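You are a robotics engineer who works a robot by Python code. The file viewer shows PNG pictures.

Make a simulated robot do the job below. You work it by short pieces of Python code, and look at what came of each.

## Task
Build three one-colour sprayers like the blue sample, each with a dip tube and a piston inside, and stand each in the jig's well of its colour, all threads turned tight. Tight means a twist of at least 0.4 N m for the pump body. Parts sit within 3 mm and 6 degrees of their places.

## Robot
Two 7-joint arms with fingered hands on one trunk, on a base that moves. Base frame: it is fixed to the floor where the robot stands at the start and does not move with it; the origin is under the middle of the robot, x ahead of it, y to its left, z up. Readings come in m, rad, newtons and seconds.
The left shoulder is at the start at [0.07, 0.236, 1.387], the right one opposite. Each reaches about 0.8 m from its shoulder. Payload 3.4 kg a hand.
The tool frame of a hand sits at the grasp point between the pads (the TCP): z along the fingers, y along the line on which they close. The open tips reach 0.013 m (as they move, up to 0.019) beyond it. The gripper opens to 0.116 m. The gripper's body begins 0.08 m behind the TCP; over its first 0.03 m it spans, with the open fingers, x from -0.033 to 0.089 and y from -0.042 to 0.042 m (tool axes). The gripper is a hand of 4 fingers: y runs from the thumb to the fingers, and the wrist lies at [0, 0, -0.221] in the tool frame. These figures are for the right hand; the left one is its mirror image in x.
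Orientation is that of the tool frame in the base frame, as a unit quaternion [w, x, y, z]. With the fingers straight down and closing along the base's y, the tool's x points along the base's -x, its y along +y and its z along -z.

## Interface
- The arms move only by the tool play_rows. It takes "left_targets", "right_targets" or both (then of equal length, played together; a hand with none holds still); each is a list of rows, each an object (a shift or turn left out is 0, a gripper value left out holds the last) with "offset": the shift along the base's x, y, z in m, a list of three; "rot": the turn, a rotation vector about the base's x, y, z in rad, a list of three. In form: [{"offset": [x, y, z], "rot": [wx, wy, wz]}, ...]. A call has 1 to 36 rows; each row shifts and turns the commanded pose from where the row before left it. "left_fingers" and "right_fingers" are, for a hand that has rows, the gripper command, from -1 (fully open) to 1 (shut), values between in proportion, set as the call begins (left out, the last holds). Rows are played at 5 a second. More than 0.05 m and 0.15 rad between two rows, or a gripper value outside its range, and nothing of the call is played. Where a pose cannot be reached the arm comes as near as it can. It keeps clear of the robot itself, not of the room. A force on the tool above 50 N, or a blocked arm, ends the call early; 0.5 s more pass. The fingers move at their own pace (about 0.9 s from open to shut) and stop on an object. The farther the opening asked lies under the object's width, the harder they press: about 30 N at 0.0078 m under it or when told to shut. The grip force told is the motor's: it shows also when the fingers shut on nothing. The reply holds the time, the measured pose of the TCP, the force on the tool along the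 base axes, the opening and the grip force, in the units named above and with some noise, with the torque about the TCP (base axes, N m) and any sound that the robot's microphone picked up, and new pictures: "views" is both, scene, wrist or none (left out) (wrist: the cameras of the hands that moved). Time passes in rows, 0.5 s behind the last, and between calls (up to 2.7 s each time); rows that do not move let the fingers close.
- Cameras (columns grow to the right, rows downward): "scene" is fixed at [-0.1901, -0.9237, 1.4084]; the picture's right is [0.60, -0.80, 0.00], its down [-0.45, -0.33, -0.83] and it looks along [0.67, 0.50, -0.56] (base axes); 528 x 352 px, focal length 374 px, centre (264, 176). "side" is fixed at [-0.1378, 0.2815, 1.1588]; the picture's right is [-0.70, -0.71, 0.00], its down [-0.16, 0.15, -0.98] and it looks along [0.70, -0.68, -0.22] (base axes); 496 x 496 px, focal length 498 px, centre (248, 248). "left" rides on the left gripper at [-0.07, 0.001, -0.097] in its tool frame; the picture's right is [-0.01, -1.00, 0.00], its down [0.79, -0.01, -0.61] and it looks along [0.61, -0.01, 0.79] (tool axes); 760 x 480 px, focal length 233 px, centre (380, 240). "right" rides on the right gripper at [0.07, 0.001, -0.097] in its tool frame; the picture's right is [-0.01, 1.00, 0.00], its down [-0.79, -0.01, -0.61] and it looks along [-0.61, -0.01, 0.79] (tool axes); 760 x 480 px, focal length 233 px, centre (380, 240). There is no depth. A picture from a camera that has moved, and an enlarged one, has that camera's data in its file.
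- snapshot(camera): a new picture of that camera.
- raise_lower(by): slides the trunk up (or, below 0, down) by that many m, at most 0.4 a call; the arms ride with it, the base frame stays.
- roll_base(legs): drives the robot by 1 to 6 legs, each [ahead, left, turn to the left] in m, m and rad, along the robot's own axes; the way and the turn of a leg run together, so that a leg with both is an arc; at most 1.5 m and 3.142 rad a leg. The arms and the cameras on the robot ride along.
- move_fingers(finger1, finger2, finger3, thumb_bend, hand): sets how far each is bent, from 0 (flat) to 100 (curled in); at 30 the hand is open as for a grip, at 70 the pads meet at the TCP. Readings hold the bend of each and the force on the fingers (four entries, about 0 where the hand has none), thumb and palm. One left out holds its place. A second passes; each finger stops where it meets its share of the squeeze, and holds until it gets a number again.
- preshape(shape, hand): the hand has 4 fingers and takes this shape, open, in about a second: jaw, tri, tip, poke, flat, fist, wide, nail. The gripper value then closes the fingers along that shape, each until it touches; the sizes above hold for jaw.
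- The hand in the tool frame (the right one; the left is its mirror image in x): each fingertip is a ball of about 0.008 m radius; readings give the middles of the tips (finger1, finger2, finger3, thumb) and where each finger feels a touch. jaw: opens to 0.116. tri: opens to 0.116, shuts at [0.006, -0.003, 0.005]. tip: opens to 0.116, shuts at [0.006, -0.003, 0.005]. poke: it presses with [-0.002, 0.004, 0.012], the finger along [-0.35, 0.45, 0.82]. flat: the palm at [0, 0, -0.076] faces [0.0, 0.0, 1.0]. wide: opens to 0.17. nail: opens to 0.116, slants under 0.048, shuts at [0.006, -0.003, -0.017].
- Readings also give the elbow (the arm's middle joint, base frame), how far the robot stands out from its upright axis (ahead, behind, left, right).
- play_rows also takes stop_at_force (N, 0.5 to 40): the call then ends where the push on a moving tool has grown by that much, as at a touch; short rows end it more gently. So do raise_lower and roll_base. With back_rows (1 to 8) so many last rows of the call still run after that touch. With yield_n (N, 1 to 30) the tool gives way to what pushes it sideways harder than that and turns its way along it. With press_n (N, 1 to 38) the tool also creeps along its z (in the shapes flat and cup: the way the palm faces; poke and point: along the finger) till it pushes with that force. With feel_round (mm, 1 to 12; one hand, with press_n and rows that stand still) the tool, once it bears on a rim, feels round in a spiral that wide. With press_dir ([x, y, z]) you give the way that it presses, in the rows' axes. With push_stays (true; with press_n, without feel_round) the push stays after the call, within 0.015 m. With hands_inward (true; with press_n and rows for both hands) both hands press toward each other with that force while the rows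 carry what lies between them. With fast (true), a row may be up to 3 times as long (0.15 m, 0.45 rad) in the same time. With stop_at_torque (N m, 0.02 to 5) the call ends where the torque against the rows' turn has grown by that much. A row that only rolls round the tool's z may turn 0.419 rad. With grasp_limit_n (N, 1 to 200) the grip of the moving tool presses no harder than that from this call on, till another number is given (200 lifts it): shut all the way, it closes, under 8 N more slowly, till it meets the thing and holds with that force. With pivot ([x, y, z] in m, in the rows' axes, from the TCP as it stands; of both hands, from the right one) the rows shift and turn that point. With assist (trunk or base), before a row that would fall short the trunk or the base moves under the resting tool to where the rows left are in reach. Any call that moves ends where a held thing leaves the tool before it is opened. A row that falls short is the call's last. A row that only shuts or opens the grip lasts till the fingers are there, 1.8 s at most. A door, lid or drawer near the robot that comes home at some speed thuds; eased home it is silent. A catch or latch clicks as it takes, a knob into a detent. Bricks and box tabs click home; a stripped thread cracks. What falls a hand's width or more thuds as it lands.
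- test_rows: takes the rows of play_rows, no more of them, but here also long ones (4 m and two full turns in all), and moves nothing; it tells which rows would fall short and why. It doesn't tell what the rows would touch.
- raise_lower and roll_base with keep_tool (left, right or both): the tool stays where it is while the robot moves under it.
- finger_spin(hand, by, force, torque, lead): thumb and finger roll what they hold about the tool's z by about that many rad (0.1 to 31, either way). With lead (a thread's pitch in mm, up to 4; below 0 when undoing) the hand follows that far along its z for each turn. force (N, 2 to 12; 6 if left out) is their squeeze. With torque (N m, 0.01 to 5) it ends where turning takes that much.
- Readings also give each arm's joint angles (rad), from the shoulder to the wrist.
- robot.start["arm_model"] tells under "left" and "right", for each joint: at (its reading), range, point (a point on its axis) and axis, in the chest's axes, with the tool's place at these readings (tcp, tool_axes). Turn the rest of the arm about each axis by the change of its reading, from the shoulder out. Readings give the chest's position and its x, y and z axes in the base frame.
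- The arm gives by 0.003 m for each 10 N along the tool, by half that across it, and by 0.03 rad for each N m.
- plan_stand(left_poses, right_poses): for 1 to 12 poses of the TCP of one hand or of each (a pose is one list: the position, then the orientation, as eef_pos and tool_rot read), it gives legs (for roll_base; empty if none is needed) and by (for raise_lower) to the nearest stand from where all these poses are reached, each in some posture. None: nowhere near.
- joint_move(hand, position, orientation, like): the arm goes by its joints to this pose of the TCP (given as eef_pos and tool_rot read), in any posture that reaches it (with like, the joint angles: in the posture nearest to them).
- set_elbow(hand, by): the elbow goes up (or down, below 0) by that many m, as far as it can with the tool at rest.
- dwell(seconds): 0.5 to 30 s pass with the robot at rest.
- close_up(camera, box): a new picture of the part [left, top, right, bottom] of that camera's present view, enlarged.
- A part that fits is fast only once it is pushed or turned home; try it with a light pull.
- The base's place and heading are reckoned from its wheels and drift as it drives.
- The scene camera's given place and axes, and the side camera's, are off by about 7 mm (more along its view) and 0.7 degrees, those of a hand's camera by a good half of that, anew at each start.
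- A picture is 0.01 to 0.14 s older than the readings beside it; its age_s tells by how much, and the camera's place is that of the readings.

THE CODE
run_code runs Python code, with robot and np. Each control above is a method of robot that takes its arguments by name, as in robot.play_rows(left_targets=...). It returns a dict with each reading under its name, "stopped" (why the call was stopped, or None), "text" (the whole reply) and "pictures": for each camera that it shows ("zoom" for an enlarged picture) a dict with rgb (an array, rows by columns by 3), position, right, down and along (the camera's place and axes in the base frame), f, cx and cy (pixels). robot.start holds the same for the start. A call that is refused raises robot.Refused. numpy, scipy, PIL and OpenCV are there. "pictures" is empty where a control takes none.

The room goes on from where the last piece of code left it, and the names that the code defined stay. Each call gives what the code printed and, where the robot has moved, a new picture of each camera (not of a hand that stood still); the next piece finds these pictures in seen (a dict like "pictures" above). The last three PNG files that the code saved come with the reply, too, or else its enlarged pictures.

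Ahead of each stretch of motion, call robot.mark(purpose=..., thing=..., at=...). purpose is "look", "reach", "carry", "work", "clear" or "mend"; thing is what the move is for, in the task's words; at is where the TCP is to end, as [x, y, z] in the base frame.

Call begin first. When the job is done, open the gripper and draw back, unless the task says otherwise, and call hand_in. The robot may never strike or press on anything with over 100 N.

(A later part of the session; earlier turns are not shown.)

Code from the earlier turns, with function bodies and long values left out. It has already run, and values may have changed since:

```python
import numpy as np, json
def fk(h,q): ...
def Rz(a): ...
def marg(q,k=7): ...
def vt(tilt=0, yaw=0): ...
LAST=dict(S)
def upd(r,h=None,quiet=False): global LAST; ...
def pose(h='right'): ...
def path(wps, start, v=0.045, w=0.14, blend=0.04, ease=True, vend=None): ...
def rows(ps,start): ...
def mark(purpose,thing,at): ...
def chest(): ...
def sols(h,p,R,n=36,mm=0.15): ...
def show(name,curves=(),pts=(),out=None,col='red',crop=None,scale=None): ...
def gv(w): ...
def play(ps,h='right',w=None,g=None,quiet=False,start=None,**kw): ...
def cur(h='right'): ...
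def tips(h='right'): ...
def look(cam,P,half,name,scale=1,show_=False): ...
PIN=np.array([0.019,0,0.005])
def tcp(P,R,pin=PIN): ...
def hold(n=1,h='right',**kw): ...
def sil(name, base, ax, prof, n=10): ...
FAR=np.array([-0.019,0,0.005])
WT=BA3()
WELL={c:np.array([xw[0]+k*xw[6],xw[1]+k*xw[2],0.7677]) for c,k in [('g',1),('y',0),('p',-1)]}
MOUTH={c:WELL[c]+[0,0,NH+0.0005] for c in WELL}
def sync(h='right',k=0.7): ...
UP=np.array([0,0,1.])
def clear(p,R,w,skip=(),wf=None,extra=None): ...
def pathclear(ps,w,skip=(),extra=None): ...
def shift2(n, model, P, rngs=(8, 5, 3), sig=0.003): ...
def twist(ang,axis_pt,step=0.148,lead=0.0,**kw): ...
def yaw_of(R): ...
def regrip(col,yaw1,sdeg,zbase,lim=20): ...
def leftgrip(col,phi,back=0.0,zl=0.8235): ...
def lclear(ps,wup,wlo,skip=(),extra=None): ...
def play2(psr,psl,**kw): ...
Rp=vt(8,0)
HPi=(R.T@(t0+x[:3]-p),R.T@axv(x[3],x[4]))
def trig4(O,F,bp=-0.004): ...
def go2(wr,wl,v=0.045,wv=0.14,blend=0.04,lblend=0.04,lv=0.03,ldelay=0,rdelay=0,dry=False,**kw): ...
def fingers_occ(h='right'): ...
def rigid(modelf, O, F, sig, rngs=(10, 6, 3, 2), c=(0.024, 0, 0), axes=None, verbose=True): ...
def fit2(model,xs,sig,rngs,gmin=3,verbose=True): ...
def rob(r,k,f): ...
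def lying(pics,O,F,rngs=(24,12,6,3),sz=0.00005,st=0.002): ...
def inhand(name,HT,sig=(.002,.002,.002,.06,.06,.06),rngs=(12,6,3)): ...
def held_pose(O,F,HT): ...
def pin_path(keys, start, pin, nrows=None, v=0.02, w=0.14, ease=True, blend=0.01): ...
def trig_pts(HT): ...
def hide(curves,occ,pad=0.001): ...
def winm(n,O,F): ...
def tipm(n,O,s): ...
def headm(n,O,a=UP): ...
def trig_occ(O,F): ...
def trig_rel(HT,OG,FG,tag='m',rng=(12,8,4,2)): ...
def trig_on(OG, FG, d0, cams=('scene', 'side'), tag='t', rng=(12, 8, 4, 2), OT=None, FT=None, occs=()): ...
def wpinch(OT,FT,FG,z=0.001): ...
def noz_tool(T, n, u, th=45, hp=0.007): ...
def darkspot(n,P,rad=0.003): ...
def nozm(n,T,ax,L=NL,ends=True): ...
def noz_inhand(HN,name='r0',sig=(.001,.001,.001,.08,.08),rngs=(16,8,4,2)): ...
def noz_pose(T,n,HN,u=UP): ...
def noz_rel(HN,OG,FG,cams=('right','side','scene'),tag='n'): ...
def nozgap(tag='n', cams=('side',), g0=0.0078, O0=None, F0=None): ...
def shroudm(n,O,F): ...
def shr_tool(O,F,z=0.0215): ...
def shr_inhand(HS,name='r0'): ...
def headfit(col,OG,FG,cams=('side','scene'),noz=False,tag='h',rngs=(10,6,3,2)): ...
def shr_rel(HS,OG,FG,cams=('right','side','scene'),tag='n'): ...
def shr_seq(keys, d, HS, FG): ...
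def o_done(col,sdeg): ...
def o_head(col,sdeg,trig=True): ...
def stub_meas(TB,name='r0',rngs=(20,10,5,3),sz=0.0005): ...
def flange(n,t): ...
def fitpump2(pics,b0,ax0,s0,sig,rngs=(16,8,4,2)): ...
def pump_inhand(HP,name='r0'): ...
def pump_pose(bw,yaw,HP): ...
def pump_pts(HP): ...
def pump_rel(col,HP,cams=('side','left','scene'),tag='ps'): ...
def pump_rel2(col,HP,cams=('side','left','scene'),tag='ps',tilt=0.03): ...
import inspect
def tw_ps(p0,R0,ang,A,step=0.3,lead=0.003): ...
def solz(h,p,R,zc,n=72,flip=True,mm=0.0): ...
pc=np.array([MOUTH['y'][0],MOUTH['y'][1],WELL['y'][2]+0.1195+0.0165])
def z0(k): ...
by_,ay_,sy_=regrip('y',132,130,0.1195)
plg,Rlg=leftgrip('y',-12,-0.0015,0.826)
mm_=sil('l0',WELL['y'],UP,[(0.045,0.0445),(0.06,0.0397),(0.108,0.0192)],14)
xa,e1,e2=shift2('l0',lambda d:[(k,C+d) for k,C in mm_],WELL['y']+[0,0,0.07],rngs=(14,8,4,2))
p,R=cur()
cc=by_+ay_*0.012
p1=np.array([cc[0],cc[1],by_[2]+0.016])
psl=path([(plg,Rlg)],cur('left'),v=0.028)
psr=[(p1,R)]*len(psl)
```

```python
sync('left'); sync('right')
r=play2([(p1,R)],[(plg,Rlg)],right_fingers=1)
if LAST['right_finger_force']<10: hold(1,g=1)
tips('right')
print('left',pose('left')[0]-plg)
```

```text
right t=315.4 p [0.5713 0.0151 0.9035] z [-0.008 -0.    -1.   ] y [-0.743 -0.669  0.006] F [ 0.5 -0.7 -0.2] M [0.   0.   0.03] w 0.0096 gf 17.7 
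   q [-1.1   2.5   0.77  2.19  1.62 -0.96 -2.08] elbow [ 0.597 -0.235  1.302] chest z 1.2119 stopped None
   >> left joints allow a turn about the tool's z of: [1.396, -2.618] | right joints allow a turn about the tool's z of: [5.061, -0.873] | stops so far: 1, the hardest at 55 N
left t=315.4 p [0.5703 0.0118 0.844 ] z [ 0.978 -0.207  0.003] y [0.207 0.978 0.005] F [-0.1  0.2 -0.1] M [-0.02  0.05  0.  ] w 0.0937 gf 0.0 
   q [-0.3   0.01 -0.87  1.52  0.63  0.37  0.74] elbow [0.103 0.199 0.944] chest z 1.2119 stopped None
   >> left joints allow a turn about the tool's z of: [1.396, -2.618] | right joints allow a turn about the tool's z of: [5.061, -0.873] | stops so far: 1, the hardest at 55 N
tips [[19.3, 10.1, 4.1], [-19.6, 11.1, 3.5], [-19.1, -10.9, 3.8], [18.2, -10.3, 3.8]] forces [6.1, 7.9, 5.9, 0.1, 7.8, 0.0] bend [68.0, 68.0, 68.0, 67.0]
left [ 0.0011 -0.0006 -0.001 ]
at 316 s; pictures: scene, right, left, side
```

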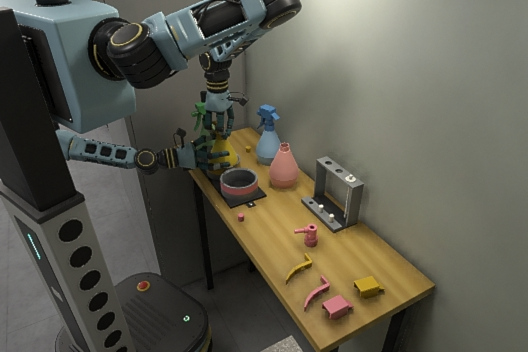

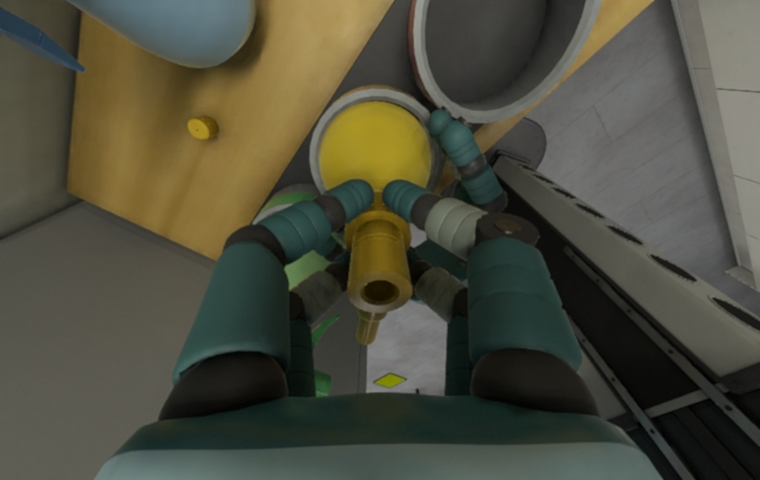

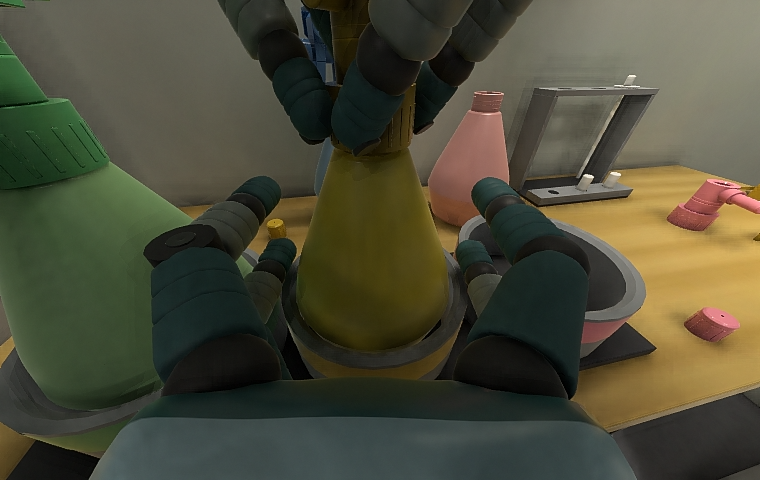

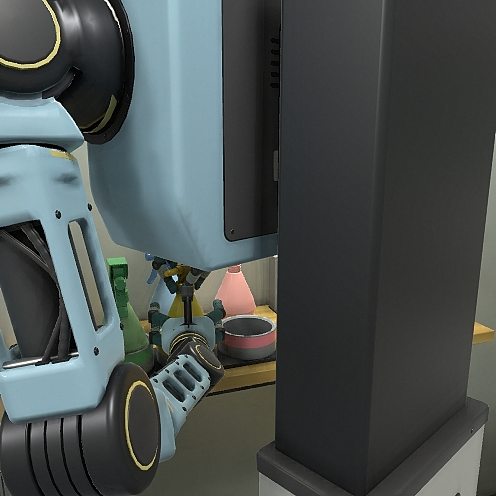

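```python
sync('left'); sync('right')
mark('reach','yellow bottle',plg)
r=hold(1,'left',g=1,grasp_limit_n=24); tips('left'); upd(r,'right'); tips('right')
HP=(np.array([0,0,0.016]),np.array([0,0,-1.]),np.array([-1.,0.05,0]))
HP=pump_inhand(HP)
p,R=pose(); print(p+R@HP[0]-MOUTH['y'],R@HP[1])
```

```text
left t=318.1 p [0.5697 0.0109 0.846 ] z [ 0.978 -0.207  0.001] y [0.207 0.978 0.005] F [ 0.8 -1.2  1.3] M [0.08 0.06 0.01] w 0.0536 gf 23.7 
   q [-0.3   0.01 -0.87  1.52  0.63  0.37  0.74] elbow [0.099 0.195 0.946] chest z 1.212 stopped None
   >> left joints allow a turn about the tool's z of: [1.396, -2.618] | stops so far: 1, the hardest at 55 N
   err mm [-0.4 -1.1  1.7] rot [ 0.003 -0.001  0.001]
tips [[-19.3, 30.5, 3.7], [19.2, 45.7, 5.1], [18.9, -44.6, 4.4], [-19.6, -28.4, 4.0]] forces [20.0, 19.8, 19.1, 0.0, 21.0, 0.0] bend [55.0, 44.0, 45.0, 55.0]
right t=318.1 p [0.5704 0.0121 0.9017] z [-0.008 -0.    -1.   ] y [-0.745 -0.667  0.006] F [-1.4  1.5 -0.2] M [-0.04  0.02 -0.03] w 0.0101 gf 18.2 
   q [-1.1   2.5   0.77  2.19  1.62 -0.95 -2.08] elbow [ 0.597 -0.235  1.302] chest z 1.212 stopped None
   >> left joints allow a turn about the tool's z of: [1.396, -2.618] | stops so far: 1, the hardest at 55 N
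tips [[19.0, 9.9, 2.5], [-19.2, 9.2, 3.1], [-18.8, -8.8, 3.1], [18.8, -8.8, 2.9]] forces [13.7, 18.3, 12.8, 0.1, 16.5, 0.0] bend [70.0, 70.0, 70.0, 67.0]
fit [ 0.2 -0.   1.3] [-0.6 -1.4  0.5] [] inliers 0.65
in tool: base [ 0.7 -0.4 14.7] axis [-0.025  0.011 -1.   ] spout [-0.999  0.059  0.025]
[ 0.0003 -0.0003 -0.0127] [-0.0166  0.0114  0.9998]
at 318 s; pictures: scene, left, side, r0.png
```

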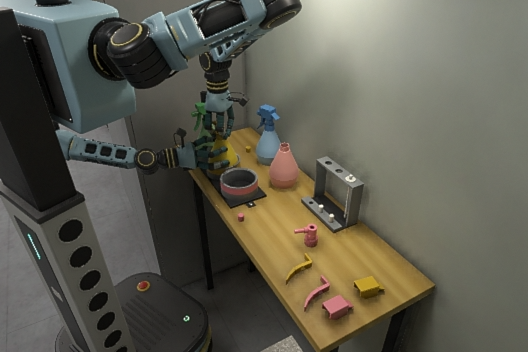

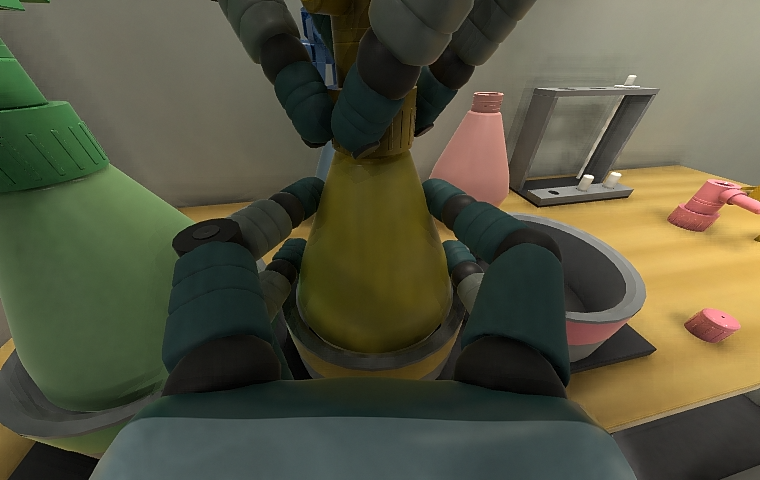

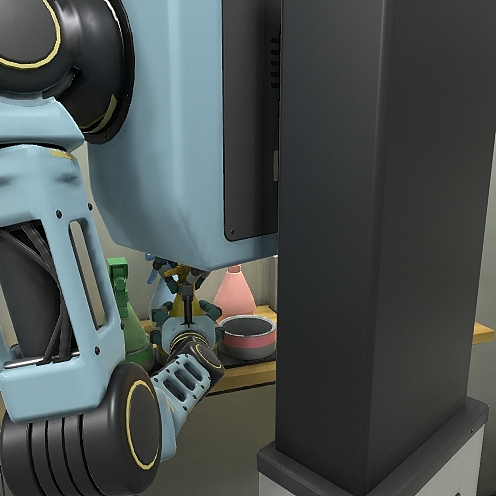

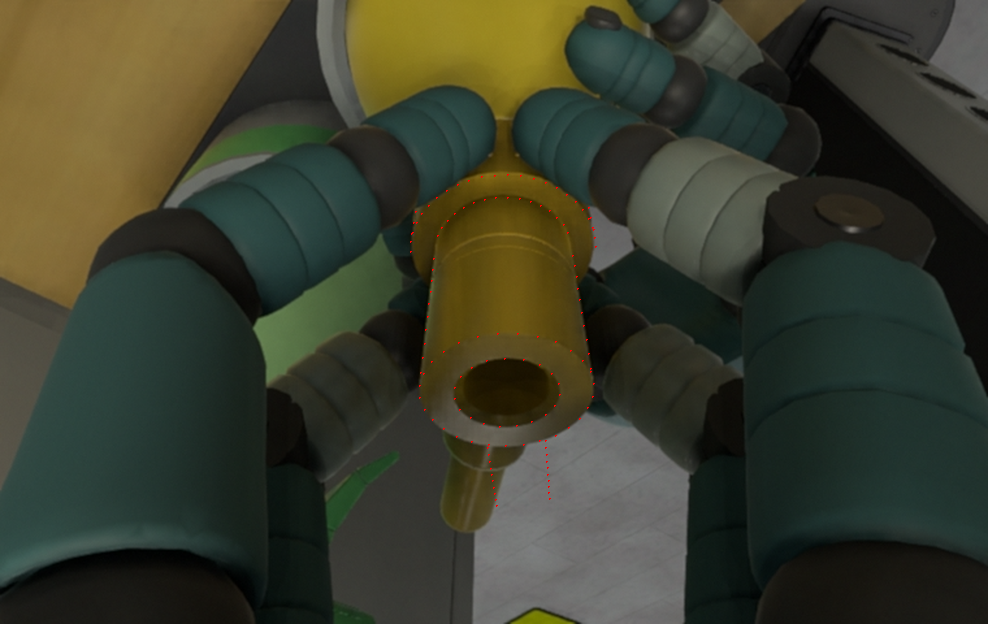

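```python
sync('right'); p,R=cur(); A_=pose()[0]+pose()[1]@HP[0]; A_[2]=0
steps=[0.08]+[0.148]*20+[0.11,0.09]+[0.07]*13; ts=-np.cumsum(steps); print(ts[-1])
ps=[(A_+Rz(t_)@(p-A_)+[0,0,0.003*t_/(2*np.pi)-0.0003],Rz(t_)@R) for t_ in ts]
print(robot.test_rows(right_targets=rows(ps,(p,R)))['text'])
mark('work','yellow pump body',ps[-1][0])
Rs_=pose()[1]; zs_=pose()[0][2]
r=play(ps,stop_at_torque=0.25); upd(r,'left')
print('turned',(yaw_of(Rs_)-yaw_of(pose()[1]))%360,'dz',1000*(pose()[0][2]-zs_)); tips('right'); tips('left')
```

```text
-4.1499999999999995
every row is in reach
right fingertips at the last pose, as now bent (base frame): [[0.545, -0.217, 0.897], [0.52, -0.246, 0.897], [0.506, -0.234, 0.897], [0.53, -0.205, 0.897]]
right t=325.9 p [0.5723 0.0106 0.901 ] z [ 0.  0. -1.] y [ 0.961 -0.277  0.   ] F [-1.2  2.9 -0.6] M [0.03 0.03 0.02] w 0.0081 gf 17.6 
   q [-1.08  2.52  0.74  2.19  1.62 -0.93  2.09] elbow [ 0.597 -0.232  1.302] chest z 1.211 stopped None
   >> right joints allow a turn about the tool's z of: [0.873, -5.061] | stops so far: 1, the hardest at 55 N
   err mm [ 1.9 -0.4  1. ] rot [ 0.005  0.003 -0.005]
left t=325.9 p [0.5694 0.0104 0.8459] z [ 0.977 -0.211  0.001] y [0.211 0.977 0.009] F [ 0.4 -3.   2. ] M [ 0.15  0.   -0.03] w 0.0533 gf 24.4 
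   q [-0.3   0.01 -0.87  1.53  0.63  0.36  0.73] elbow [0.099 0.197 0.947] chest z 1.211 stopped None
   >> right joints allow a turn about the tool's z of: [0.873, -5.061] | stops so far: 1, the hardest at 55 N
turned 237.92535035115066 dz -0.6999999999999229
tips [[18.7, 9.2, 2.8], [-19.2, 9.2, 3.1], [-18.8, -8.8, 3.1], [18.8, -8.8, 2.9]] forces [17.5, 19.0, 17.7, 0.1, 21.8, 0.0] bend [70.0, 70.0, 70.0, 68.0]
tips [[-19.3, 30.5, 3.7], [19.7, 45.2, 4.9], [18.9, -44.6, 4.4], [-19.6, -28.4, 4.0]] forces [19.9, 20.2, 20.8, 0.0, 20.3, 0.0] bend [55.0, 44.0, 45.0, 55.0]
at 326 s; pictures: scene, right, left, side
```

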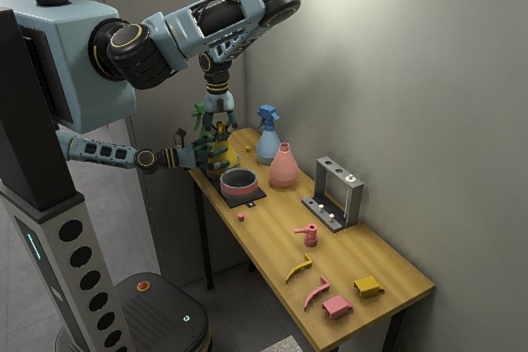

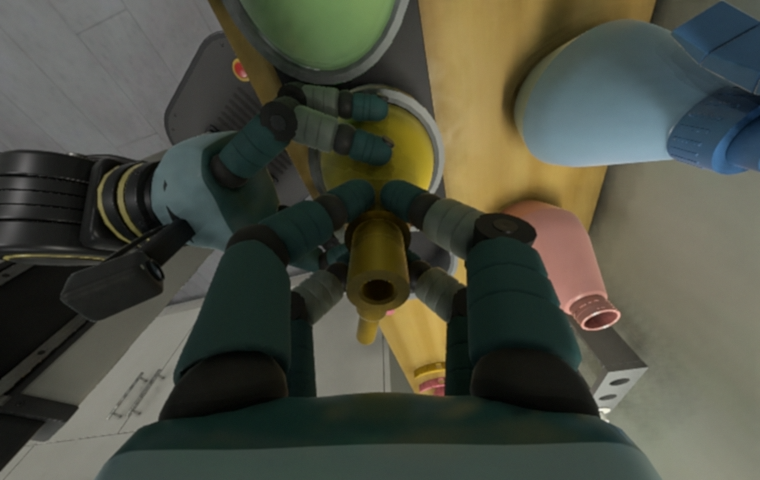

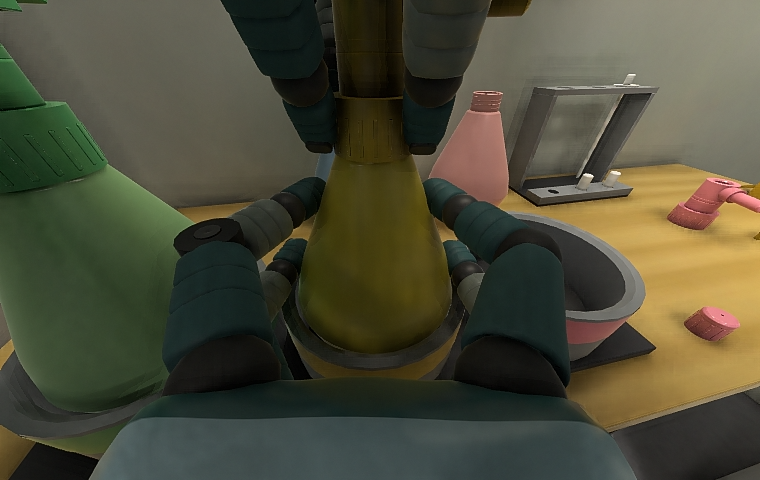

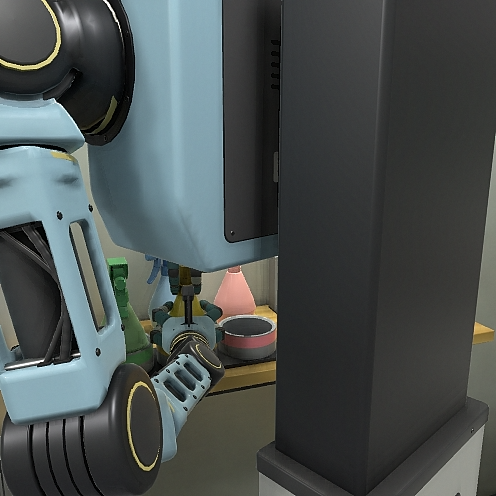

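```python
sync('right',0.5)
mark('work','yellow pump body',cur()[0])
r=twist(-0.80,A_,step=0.04,lead=0.003,stop_at_torque=0.42); upd(r,'left'); tips('right'); tips('left')
```

```text
right t=329.0 p [0.5707 0.0109 0.8992] z [-0.007 -0.    -1.   ] y [ 0.753 -0.658 -0.005] F [ 0.6 -0.4  0.5] M [-0.03  0.01  0.3 ] w 0.0079 gf 18.1 
   q [-1.07  2.52  0.73  2.19  1.63 -0.92  2.52] elbow [ 0.595 -0.232  1.304] chest z 1.211 stopped stopped in row 13 (right hand): the torque grew by the amount asked; the commanded pose is now the measured one
   >> right joints allow a turn about the tool's z of: [0.349, -5.411] | stops so far: 1, the hardest at 55 N | stopped in row 13 (right hand): the torque grew by the amount asked; the commanded pose is now the measured one
turned -0.44 rad, dz -1.3 mm
left t=329.0 p [0.5687 0.0108 0.8458] z [ 0.974 -0.226 -0.003] y [0.226 0.974 0.005] F [-0.7 -0.4  0.8] M [ 0.03 -0.03 -0.29] w 0.0532 gf 24.3 
   q [-0.29  0.02 -0.88  1.54  0.64  0.34  0.74] elbow [0.099 0.206 0.944] chest z 1.211 stopped stopped in row 13 (right hand): the torque grew by the amount asked; the commanded pose is now the measured one
   >> right joints allow a turn about the tool's z of: [0.349, -5.411] | stops so far: 1, the hardest at 55 N | stopped in row 13 (right hand): the torque grew by the amount asked; the commanded pose is now the measured one
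tips [[18.5, 6.5, 2.7], [-19.2, 9.2, 3.1], [-19.1, -7.6, 3.2], [19.0, -6.8, 3.3]] forces [32.2, 17.4, 34.4, 0.0, 15.1, 0.0] bend [71.0, 70.0, 70.0, 68.0]
tips [[-19.3, 30.5, 3.7], [19.7, 45.2, 4.9], [18.9, -44.6, 4.4], [-18.0, -27.7, 4.0]] forces [19.3, 19.9, 19.4, 0.1, 19.9, 0.1] bend [55.0, 44.0, 45.0, 55.0]
at 329 s; pictures: scene, right, left, side
```

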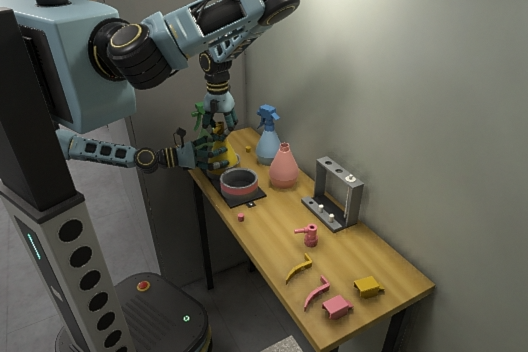

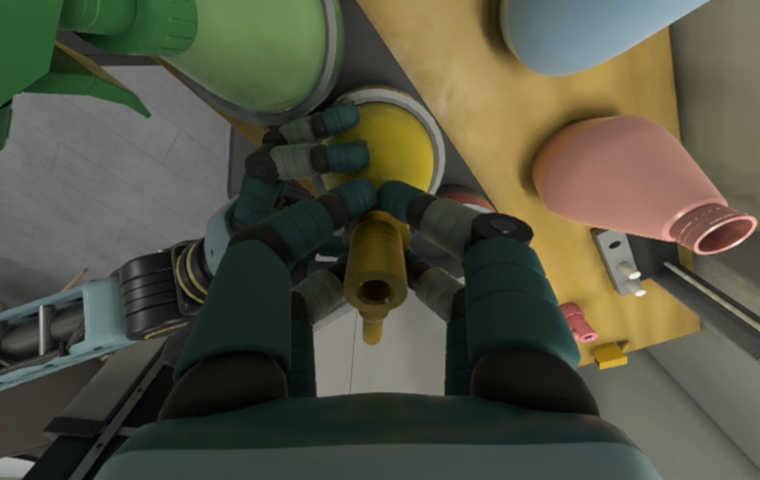

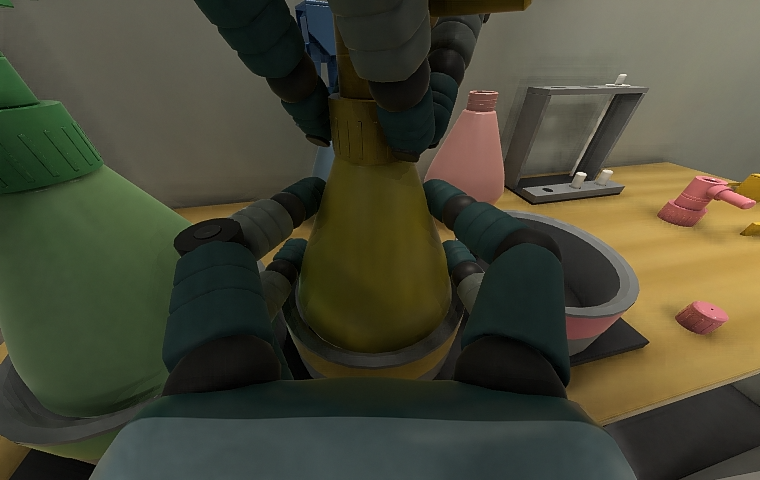

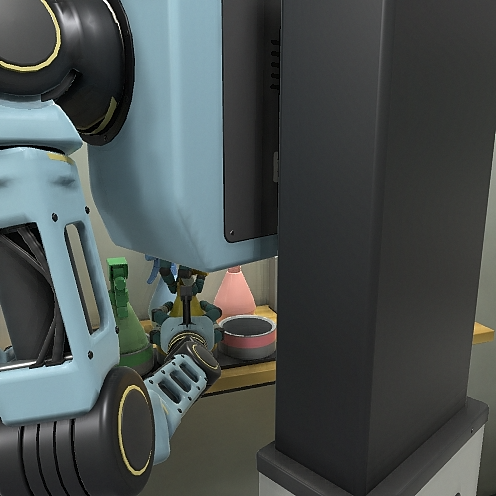

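```python
p,R=cur(); ts=[-0.025,-0.05,-0.075,-0.10,-0.10,-0.10]
ps=[(A_+Rz(t_)@(p-A_),Rz(t_)@R) for t_ in ts]
r=play(ps,stop_at_torque=0.40); upd(r,'left'); tips('right'); print(r['text'][-600:])
```

```text
right t=330.4 p [0.5705 0.0108 0.8993] z [-0.007 -0.    -1.   ] y [ 0.728 -0.686 -0.005] F [ 0.6 -0.1  0.5] M [0.   0.   0.32] w 0.0079 gf 18.2 
   q [-1.07  2.52  0.73  2.19  1.64 -0.92  2.55] elbow [ 0.597 -0.232  1.306] chest z 1.211 stopped stopped in row 4 (right hand): the torque grew by the amount asked; the commanded pose is now the measured one
   >> right joints allow a turn about the tool's z of: [0.349, -5.585] | stops so far: 1, the hardest at 55 N | stopped in row 4 (right hand): the torque grew by the amount asked; the commanded pose is now the measured one
left t=330.4 p [0.5685 0.0107 0.8462] z [ 0.967 -0.253 -0.002] y [0.253 0.967 0.001] F [ 0.5  0.3 -0.5] M [ 0.02 -0.06 -0.3 ] w 0.0531 gf 23.5 
   q [-0.28  0.04 -0.89  1.55  0.64  0.33  0.76] elbow [0.1   0.209 0.946] chest z 1.211 stopped stopped in row 4 (right hand): the torque grew by the amount asked; the commanded pose is now the measured one
   >> right joints allow a turn about the tool's z of: [0.349, -5.585] | stops so far: 1, the hardest at 55 N | stopped in row 4 (right hand): the torque grew by the amount asked; the commanded pose is now the measured one
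tips [[18.5, 6.5, 2.7], [-19.2, 9.2, 3.1], [-19.1, -7.6, 3.2], [19.0, -6.8, 3.3]] forces [35.9, 17.7, 37.5, 0.0, 15.5, 0.0] bend [71.0, 70.0, 70.0, 68.0]
5, -0.0074, 0.0024]]
right_joint angles: [-1.068, 2.525, 0.728, 2.19, 1.637, -0.915, 2.55]
right_elbow: [0.4503, -0.4573, 1.3061]
right joints allow a turn about the tool's z of: [0.349, -5.585]
trunk travel left (down, up): [-0.718, 0.222]
robot x, y, heading: [0.1631, -0.0771, -0.0]
stands out: [0.453, 0.263, 0.302, 0.453]
chest position: [0.1656, -0.0797, 1.211]
chest axes: [[1.0, 0.0031, -0.0017], [-0.0031, 1.0, 0.0007], [0.0017, -0.0007, 1.0]]
stops so far: 1, the hardest at 55 N
stopped in row 4 (right hand): the torque grew by the amount asked; the commanded pose is now the measured one
at 330 s; pictures: scene, left, side
```

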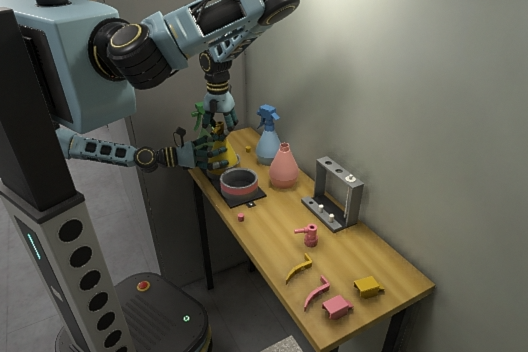

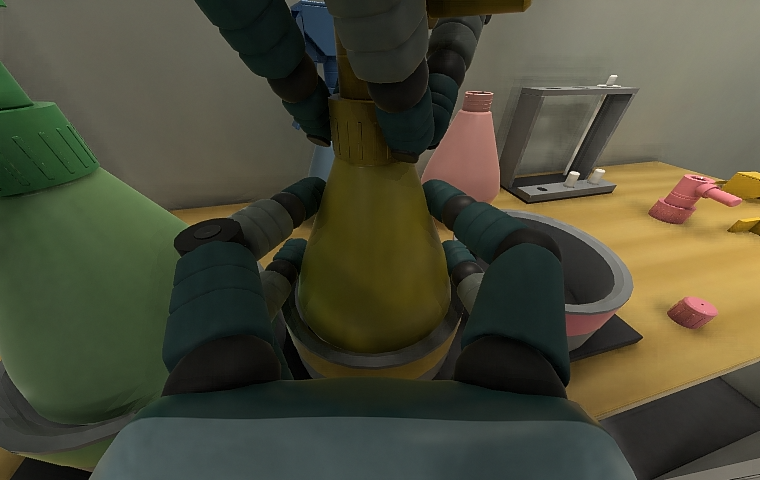

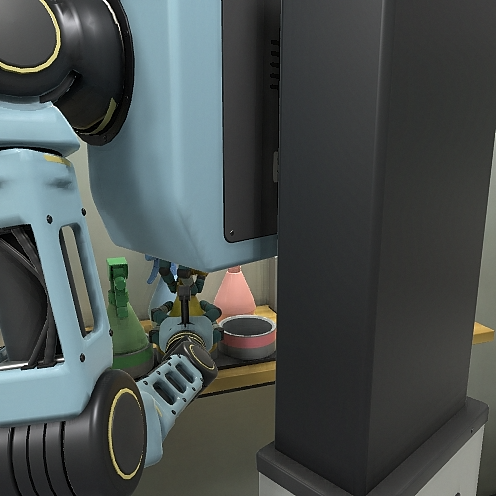

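```python
p,R=cur(); ts=[-0.015,-0.034,-0.034,-0.034]
ps=[(A_+Rz(t_)@(p-A_),Rz(t_)@R) for t_ in ts]
r=play(ps); upd(r,'left'); tips('right'); print(r['text'][-300:])
```

```text
right t=331.4 p [0.571  0.0103 0.8999] z [-0.005 -0.003 -1.   ] y [ 0.707 -0.707 -0.001] F [-0.2 -2.1  1. ] M [-0.05  0.08  0.61] w 0.0079 gf 18.6 
   q [-1.07  2.53  0.73  2.19  1.64 -0.92  2.58] elbow [ 0.597 -0.228  1.306] chest z 1.211 stopped None
   >> right joints allow a turn about the tool's z of: [0.349, -5.585] | stops so far: 1, the hardest at 55 N
   err mm [ 0.5 -0.6  0.6] rot [-0.003 -0.002  0.003]
left t=331.4 p [0.5685 0.0101 0.8454] z [ 0.967 -0.257 -0.003] y [0.257 0.967 0.   ] F [ 1.7  1.8 -0.5] M [-0.04  0.   -0.67] w 0.0528 gf 23.8 
   q [-0.27  0.04 -0.89  1.55  0.64  0.33  0.77] elbow [0.103 0.209 0.941] chest z 1.211 stopped None
   >> right joints allow a turn about the tool's z of: [0.349, -5.585] | stops so far: 1, the hardest at 55 N
tips [[18.7, 7.0, 2.5], [-19.2, 9.2, 3.1], [-19.1, -7.6, 3.2], [19.0, -6.8, 3.3]] forces [51.0, 18.2, 53.1, 0.1, 14.3, 0.0] bend [71.0, 70.0, 70.0, 68.0]
.585]
trunk travel left (down, up): [-0.718, 0.222]
robot x, y, heading: [0.1632, -0.0771, -0.0]
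stands out: [0.454, 0.263, 0.302, 0.452]
chest position: [0.1656, -0.0799, 1.211]
chest axes: [[1.0, 0.0031, -0.0017], [-0.0031, 1.0, 0.0008], [0.0017, -0.0008, 1.0]]
stops so far: 1, the hardest at 55 N
at 331 s; pictures: scene, left, side
```

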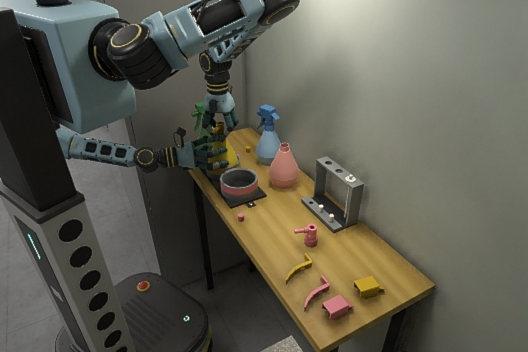

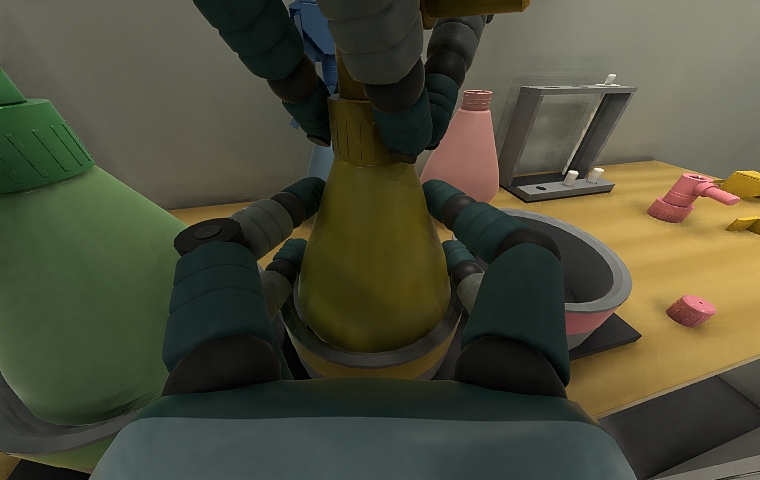

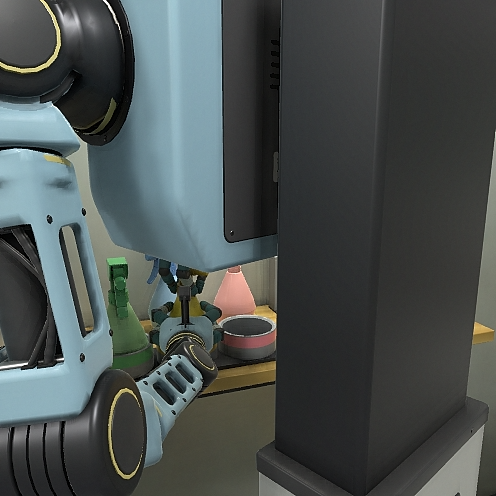

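```python
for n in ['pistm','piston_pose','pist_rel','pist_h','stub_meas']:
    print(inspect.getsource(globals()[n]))
print(PIN,FAR,HPi,WT['pi2'],WT['pi3'],Rp)
HP=(np.array([0.0007,-0.0004,0.0147]),np.array([0,0,-1.]),np.array([-1.,-0.05,0])); HP=pump_inhand(HP)
p,R=pose(); print('spout',np.degrees(np.arctan2(*(R@HP[2])[[1,0]])),p+R@HP[0]-WELL['y'])
```

```text
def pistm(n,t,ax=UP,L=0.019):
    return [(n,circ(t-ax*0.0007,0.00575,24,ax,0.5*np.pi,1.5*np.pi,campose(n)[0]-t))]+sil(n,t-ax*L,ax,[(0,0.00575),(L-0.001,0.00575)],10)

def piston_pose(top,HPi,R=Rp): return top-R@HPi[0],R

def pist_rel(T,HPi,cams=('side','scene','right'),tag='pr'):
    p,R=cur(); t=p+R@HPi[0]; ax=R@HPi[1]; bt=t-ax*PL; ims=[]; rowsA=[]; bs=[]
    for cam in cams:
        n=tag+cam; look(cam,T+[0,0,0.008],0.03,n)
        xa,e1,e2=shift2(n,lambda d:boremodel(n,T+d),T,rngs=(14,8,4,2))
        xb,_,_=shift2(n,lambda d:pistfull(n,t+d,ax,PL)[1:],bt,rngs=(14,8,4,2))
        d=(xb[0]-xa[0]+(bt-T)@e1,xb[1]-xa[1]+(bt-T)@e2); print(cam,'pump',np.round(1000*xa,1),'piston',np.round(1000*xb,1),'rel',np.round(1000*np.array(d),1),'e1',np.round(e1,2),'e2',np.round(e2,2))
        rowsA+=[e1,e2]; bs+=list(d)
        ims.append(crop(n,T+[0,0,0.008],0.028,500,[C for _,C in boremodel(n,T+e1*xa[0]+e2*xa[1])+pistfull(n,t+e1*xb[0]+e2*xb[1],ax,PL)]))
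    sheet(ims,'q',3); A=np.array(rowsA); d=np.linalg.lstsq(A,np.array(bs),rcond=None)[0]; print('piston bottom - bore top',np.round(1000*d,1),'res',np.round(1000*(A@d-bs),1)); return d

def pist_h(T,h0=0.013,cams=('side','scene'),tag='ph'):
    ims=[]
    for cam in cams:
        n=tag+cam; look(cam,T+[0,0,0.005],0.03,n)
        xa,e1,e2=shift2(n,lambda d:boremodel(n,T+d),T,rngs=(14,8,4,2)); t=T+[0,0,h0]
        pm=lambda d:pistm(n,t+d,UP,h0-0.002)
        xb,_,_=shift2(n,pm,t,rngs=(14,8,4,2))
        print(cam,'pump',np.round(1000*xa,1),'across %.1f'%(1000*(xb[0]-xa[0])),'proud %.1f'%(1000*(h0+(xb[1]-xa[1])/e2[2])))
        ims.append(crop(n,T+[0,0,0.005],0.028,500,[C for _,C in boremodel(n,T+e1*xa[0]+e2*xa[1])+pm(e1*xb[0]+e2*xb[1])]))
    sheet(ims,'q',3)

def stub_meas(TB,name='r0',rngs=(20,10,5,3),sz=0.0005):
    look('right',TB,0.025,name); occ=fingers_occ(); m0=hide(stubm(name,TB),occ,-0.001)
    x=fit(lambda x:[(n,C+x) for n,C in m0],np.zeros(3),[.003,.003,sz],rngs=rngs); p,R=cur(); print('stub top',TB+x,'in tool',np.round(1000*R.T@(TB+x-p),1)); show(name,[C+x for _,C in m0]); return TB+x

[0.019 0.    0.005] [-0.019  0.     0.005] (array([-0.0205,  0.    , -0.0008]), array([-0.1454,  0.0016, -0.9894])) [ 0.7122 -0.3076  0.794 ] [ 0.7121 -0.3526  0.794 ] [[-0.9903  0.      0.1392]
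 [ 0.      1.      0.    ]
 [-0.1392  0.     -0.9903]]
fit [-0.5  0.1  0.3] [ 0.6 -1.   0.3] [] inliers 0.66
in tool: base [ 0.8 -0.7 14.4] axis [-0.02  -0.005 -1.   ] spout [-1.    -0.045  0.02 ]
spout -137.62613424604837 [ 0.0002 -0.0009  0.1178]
at 331 s; pictures: r0.png
```

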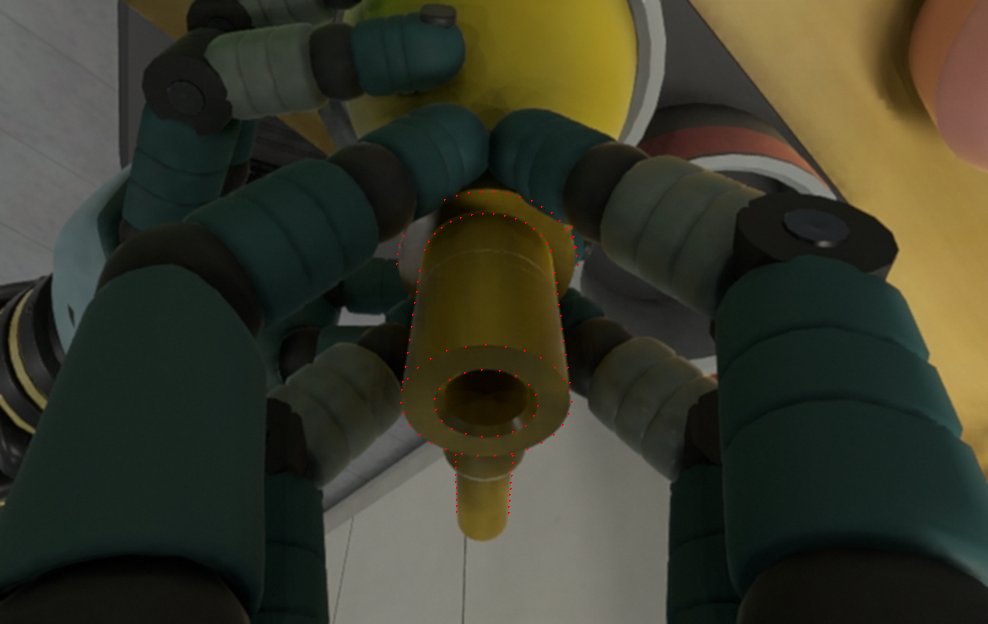

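```python
PI=np.array(WT['pi2']); ppk=tcp(PI-[0,0,0.0055],Rp,FAR); print('pick',ppk)
pA=np.array([0.5707,0.0112,0.975]); RA=vt(0,-73)
print('A'); 
SA=[(q,e) for q,e in sols('right',pA,RA,48,0.02) if q[4]>0]
for q,e in SA: print(np.round(q,2),np.round(e,3))
for nm,pB_ in (('pre',ppk+[-0.03,0,0.10]),('pick',ppk)):
    print(nm)
    for q,e in sols('right',pB_,Rp,36,0.05):
        if q[4]>-0.5: print(np.round(q,2),np.round(e,3))
```

```text
pick [ 0.6927 -0.3076  0.7908]
A
[ 2.43  0.53 -2.51  2.23  2.02 -0.88  1.31] [ 0.554 -0.231  1.381]
[ 2.34  0.63 -2.41  2.23  1.92 -0.98  1.36] [ 0.567 -0.248  1.357]
[-0.8   2.52  0.73  2.23  1.92 -0.98  1.36] [ 0.567 -0.248  1.357]
[ 2.23  0.71 -2.3   2.23  1.83 -1.09  1.4 ] [ 0.578 -0.262  1.33 ]
[-0.91  2.43  0.85  2.23  1.83 -1.09  1.4 ] [ 0.578 -0.262  1.33 ]
[ 2.1   0.79 -2.16  2.23  1.75 -1.2   1.43] [ 0.587 -0.274  1.302]
[-1.04  2.35  0.98  2.23  1.75 -1.2   1.43] [ 0.587 -0.274  1.302]
[ 1.94  0.85 -2.    2.23  1.68 -1.31  1.44] [ 0.593 -0.283  1.272]
[ 1.76  0.89 -1.82  2.23  1.61 -1.42  1.45] [ 0.596 -0.289  1.24 ]
[ 1.57  0.9  -1.62  2.23  1.54 -1.53  1.45] [ 0.597 -0.292  1.209]
[ 1.37  0.9  -1.42  2.23  1.47 -1.65  1.44] [ 0.594 -0.292  1.177]
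[ 1.19  0.87 -1.22  2.23  1.4  -1.76  1.43] [ 0.589 -0.289  1.145]
[ 1.02  0.82 -1.05  2.23  1.33 -1.87  1.4 ] [ 0.582 -0.282  1.115]
[ 0.88  0.75 -0.91  2.23  1.25 -1.97  1.37] [ 0.572 -0.273  1.086]
pre
[2.57 0.48 2.48 2.13 0.47 0.16 0.74] [ 0.533 -0.262  1.395]
[ 2.68  0.61  2.49  2.13  2.6  -0.17 -1.48] [ 0.516 -0.3    1.392]
[ 2.81  0.74  2.49  2.13  2.06 -0.28 -1.02] [ 0.499 -0.336  1.383]
[-0.33  2.4  -0.65  2.13  2.06 -0.28 -1.02] [ 0.499 -0.336  1.383]
[-0.19  2.28 -0.68  2.13  1.81 -0.41 -0.87] [ 0.48  -0.369  1.367]
[-0.02  2.16 -0.75  2.13  1.67 -0.55 -0.82] [ 0.46  -0.399  1.345]
[ 0.21  2.05 -0.88  2.13  1.56 -0.7  -0.8 ] [ 0.441 -0.423  1.318]
[ 0.53  1.96 -1.09  2.13  1.48 -0.85 -0.81] [ 0.422 -0.442  1.286]
[ 0.96  1.91 -1.42  2.13  1.39 -0.99 -0.84] [ 0.405 -0.455  1.251]
[ 1.44  1.92 -1.81  2.13  1.32 -1.13 -0.87] [ 0.389 -0.461  1.213]
[ 1.84  1.98 -2.11  2.13  1.24 -1.27 -0.92] [ 0.376 -0.461  1.174]
[-1.01  1.07  0.84  2.13  1.15 -1.41 -0.98] [ 0.365 -0.453  1.134]
[ 2.13  2.07 -2.3   2.13  1.15 -1.41 -0.98] [ 0.365 -0.453  1.134]
[-0.8   0.96  0.73  2.13  1.06 -1.54 -1.04] [ 0.358 -0.44   1.096]
[ 2.35  2.19 -2.41  2.13  1.06 -1.54 -1.04] [ 0.358 -0.44   1.096]
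[-0.63  0.83  0.67  2.13  0.96 -1.66 -1.12] [ 0.353 -0.42   1.06 ]
[ 2.51  2.31 -2.47  2.13  0.96 -1.66 -1.12] [ 0.353 -0.42   1.06 ]
[-0.5   0.71  0.65  2.13  0.85 -1.77 -1.21] [ 0.352 -0.395  1.027]
[ 2.65  2.43 -2.49  2.13  0.85 -1.77 -1.21] [ 0.352 -0.395  1.027]
[-0.38  0.58  0.65  2.13  0.73 -1.88 -1.31] [ 0.354 -0.365  0.998]
[ 0.74 -0.33  1.25  2.13  2.4   1.87  0.5 ] [ 0.486 -0.056  1.019]
[ 1.58 -0.32  1.92  2.13  1.9   1.26  0.11] [ 0.561 -0.026  1.203]
[ 1.73 -0.26  2.03  2.13  1.82  1.12  0.06] [ 0.569 -0.04   1.241]
[ 1.87 -0.18  2.13  2.13  1.74  0.98  0.03] [ 0.574 -0.059  1.277]
[ 2.01 -0.09  2.22  2.13  1.66  0.83  0.  ] [ 0.575 -0.085  1.31 ]
[ 2.13  0.01  2.3   2.13  1.57  0.69 -0.01] [ 0.573 -0.115  1.338]
[2.24 0.12 2.36 2.13 1.46 0.54 0.01] [ 0.567 -0.148  1.362]
[2.35 0.24 2.42 2.13 1.31 0.4  0.07] [ 0.558 -0.185  1.379]
[2.46 0.36 2.46 2.13 1.06 0.27 0.23] [ 0.547 -0.223  1.39 ]
pick
[-0.99  2.48 -0.41  1.84  0.93  0.08  0.31] [ 0.586 -0.274  1.303]
[-0.91  2.35 -0.36  1.84  2.2  -0.09 -1.07] [ 0.572 -0.308  1.301]
[-0.84  2.21 -0.32  1.84  1.74 -0.21 -0.72] [ 0.556 -0.34   1.294]
[-0.76  2.07 -0.29  1.84  1.58 -0.34 -0.68] [ 0.537 -0.37   1.281]
[-0.67  1.93 -0.28  1.84  1.48 -0.47 -0.69] [ 0.517 -0.395  1.264]
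[-0.52  1.8  -0.32  1.84  1.39 -0.6  -0.72] [ 0.496 -0.415  1.242]
[-0.09  1.66 -0.65  1.84  1.32 -0.73 -0.77] [ 0.474 -0.431  1.216]
[ 1.8   1.66 -2.43  1.84  1.24 -0.86 -0.82] [ 0.453 -0.44   1.188]
[-0.86  1.36  0.33  1.84  1.16 -0.98 -0.88] [ 0.433 -0.444  1.158]
[-0.71  1.22  0.28  1.84  1.08 -1.1  -0.95] [ 0.414 -0.442  1.126]
[-0.61  1.08  0.29  1.84  1.   -1.21 -1.02] [ 0.397 -0.433  1.094]
[-0.53  0.94  0.31  1.84  0.9  -1.32 -1.1 ] [ 0.383 -0.419  1.064]
[-0.46  0.8   0.36  1.84  0.81 -1.42 -1.19] [ 0.372 -0.399  1.034]
[-0.38  0.67  0.4   1.84  0.7  -1.51 -1.29] [ 0.365 -0.375  1.008]
[-0.31  0.54  0.46  1.84  0.59 -1.59 -1.39] [ 0.361 -0.346  0.985]
[-0.23  0.41  0.52  1.84  0.47 -1.66 -1.51] [ 0.36  -0.315  0.966]
[-0.15  0.28  0.59  1.84  0.34 -1.71 -1.63] [ 0.364 -0.281  0.952]
[-0.07  0.17  0.67  1.84  0.21 -1.75 -1.76] [ 0.371 -0.246  0.943]
[ 0.03  0.06  0.76  1.84  0.07 -1.76 -1.89] [ 0.382 -0.211  0.939]
[ 0.13 -0.04  0.85  1.84 -0.07 -1.76 -2.02] [ 0.395 -0.177  0.941]
[ 0.25 -0.13  0.96  1.84 -0.21 -1.75 -2.16] [ 0.412 -0.145  0.949]
[ 0.37 -0.21  1.08  1.84 -0.34 -1.71 -2.28] [ 0.43  -0.116  0.962]
[ 0.37 -0.21  1.08  1.84  2.8   1.71  0.86] [ 0.43  -0.116  0.962]
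[ 0.51 -0.27  1.21  1.84 -0.47 -1.66 -2.41] [ 0.45  -0.09   0.979]
[ 0.51 -0.27  1.21  1.84  2.67  1.66  0.74] [ 0.45  -0.09   0.979]
[ 0.65 -0.31  1.35  1.84  2.55  1.59  0.62] [ 0.472 -0.07   1.001]
[ 0.81 -0.33  1.49  1.84  2.44  1.51  0.52] [ 0.493 -0.054  1.026]
[ 0.96 -0.33  1.64  1.84  2.33  1.42  0.42] [ 0.515 -0.045  1.055]
[ 1.11 -0.31  1.79  1.84  2.24  1.32  0.33] [ 0.535 -0.041  1.085]
[ 1.26 -0.27  1.92  1.84  2.15  1.21  0.25] [ 0.554 -0.043  1.117]
[ 1.39 -0.21  2.05  1.84  2.06  1.1   0.18] [ 0.57  -0.052  1.148]
[ 1.52 -0.14  2.17  1.84  1.98  0.98  0.11] [ 0.585 -0.066  1.179]
[ 1.63 -0.05  2.28  1.84  1.9   0.86  0.05] [ 0.596 -0.086  1.208]
[ 1.74  0.05  2.38  1.84  1.82  0.73 -0.  ] [ 0.603 -0.11   1.235]
[ 1.83  0.16  2.47  1.84  1.75  0.6  -0.05] [ 0.607 -0.139  1.258]
at 331 s; pictures: none, as the robot has not moved
```

```python
def fkz(h,q,zc):
    c,Rc=chest(); c=c.copy(); c[2]=zc; p,R,pts,_=fk(h,q); return Rc@p+c,Rc@R,pts@Rc.T+c
ZC=1.296
qA=np.array(LAST['right_joint angles']); qA[6]-=1.09
print(fkz('right',qA,ZC)[0])
for pre_ in (ppk+[-0.02,0,0.07],ppk+[-0.035,0,0.10]):
  print('pre',pre_,{k:round(1000*v) for k,v in clear(pre_,Rp,0.019).items() if v<0.05})
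  for q,e in solz('right',pre_,Rp,ZC,36):
    if marg(q)>0.2 and q[1]<1.5 and q[4]>0.3 and q[5]<0 and q[0]<1:
        ps=[fkz('right',qA+(q-qA)*t,ZC)[:2] for t in np.linspace(0,1,21)]
        P_=np.array([a for a,_ in ps]); 
        print(np.round(q,2),np.round(e,3),pathclear(ps[1:],0.04,skip=('ybot',)),'mid',np.round(P_[[5,10,15]],3).tolist())
```

```text
[0.5677 0.0107 0.9845]
pre [ 0.6727 -0.3076  0.8608] {'rack': 43}
[-0.91  1.31  0.33  1.87  1.09 -0.96 -0.86] [ 0.42  -0.447  1.236] {'rack': 8} mid [[0.658, -0.049, 0.983], [0.71, -0.138, 0.965], [0.715, -0.232, 0.924]]
[-0.77  1.17  0.3   1.87  1.02 -1.07 -0.93] [ 0.399 -0.443  1.205] {'wall': 25, 'rack': 10} mid [[0.671, -0.059, 0.993], [0.725, -0.158, 0.979], [0.723, -0.251, 0.934]]
[-0.68  1.03  0.3   1.87  0.94 -1.19 -1.01] [ 0.381 -0.434  1.174] {'wall': 15, 'rack': 11} mid [[0.682, -0.066, 1.001], [0.737, -0.174, 0.992], [0.729, -0.268, 0.943]]
[-0.6   0.89  0.33  1.87  0.86 -1.29 -1.1 ] [ 0.365 -0.418  1.144] {'wall': 6, 'rack': 10} mid [[0.692, -0.072, 1.011], [0.748, -0.189, 1.005], [0.734, -0.283, 0.951]]
[-0.53  0.75  0.37  1.87  0.77 -1.39 -1.2 ] [ 0.353 -0.397  1.115] {'wall': -2, 'rack': 10} mid [[0.703, -0.078, 1.02], [0.759, -0.203, 1.018], [0.739, -0.299, 0.959]]
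[-0.45  0.61  0.42  1.87  0.67 -1.48 -1.3 ] [ 0.344 -0.372  1.089] {'wall': -12, 'rack': 10} mid [[0.713, -0.083, 1.031], [0.771, -0.218, 1.033], [0.745, -0.315, 0.968]]
[-0.38  0.48  0.48  1.87  0.57 -1.55 -1.41] [ 0.339 -0.342  1.067] {'wall': -24, 'rack': 11} mid [[0.725, -0.087, 1.042], [0.783, -0.233, 1.05], [0.75, -0.332, 0.977]]
[-0.3   0.35  0.54  1.87  0.45 -1.62 -1.52] [ 0.339 -0.31   1.048] {'wall': -36, 'rack': 13} mid [[0.736, -0.09, 1.055], [0.795, -0.249, 1.069], [0.756, -0.351, 0.988]]
[-0.22  0.23  0.61  1.87  0.33 -1.67 -1.65] [ 0.342 -0.275  1.034] {'wall': -48, 'rack': 15} mid [[0.749, -0.093, 1.07], [0.808, -0.266, 1.092], [0.761, -0.371, 1.0]]
pre [ 0.6577 -0.3076  0.8908] {}
[-0.83  1.01  0.48  2.    0.97 -1.24 -1.  ] [ 0.364 -0.442  1.186] {} mid [[0.663, -0.057, 0.999], [0.712, -0.153, 0.991], [0.709, -0.247, 0.955]]
[-0.71  0.88  0.47  2.    0.89 -1.36 -1.08] [ 0.349 -0.426  1.154] {'wall': 28} mid [[0.675, -0.065, 1.008], [0.726, -0.171, 1.005], [0.715, -0.264, 0.964]]
[-0.61  0.74  0.48  2.    0.8  -1.46 -1.18] [ 0.338 -0.404  1.123] {'wall': 18} mid [[0.687, -0.072, 1.018], [0.738, -0.187, 1.019], [0.721, -0.281, 0.973]]
[-0.52  0.6   0.5   2.    0.7  -1.56 -1.28] [ 0.331 -0.377  1.094] {'wall': 8} mid [[0.698, -0.078, 1.028], [0.751, -0.203, 1.034], [0.727, -0.298, 0.982]]
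[-0.43  0.47  0.54  2.    0.59 -1.64 -1.39] [ 0.327 -0.347  1.07 ] {'wall': -4} mid [[0.71, -0.084, 1.04], [0.764, -0.219, 1.051], [0.733, -0.316, 0.992]]
[-0.34  0.34  0.59  2.    0.48 -1.71 -1.51] [ 0.328 -0.313  1.05 ] {'wall': -17} mid [[0.723, -0.088, 1.052], [0.777, -0.236, 1.07], [0.74, -0.335, 1.003]]
[-0.25  0.22  0.65  2.    0.35 -1.77 -1.64] [ 0.333 -0.277  1.035] {'wall': -31} mid [[0.736, -0.091, 1.067], [0.791, -0.252, 1.092], [0.746, -0.356, 1.015]]
at 331 s; pictures: none, as the robot has not moved
```

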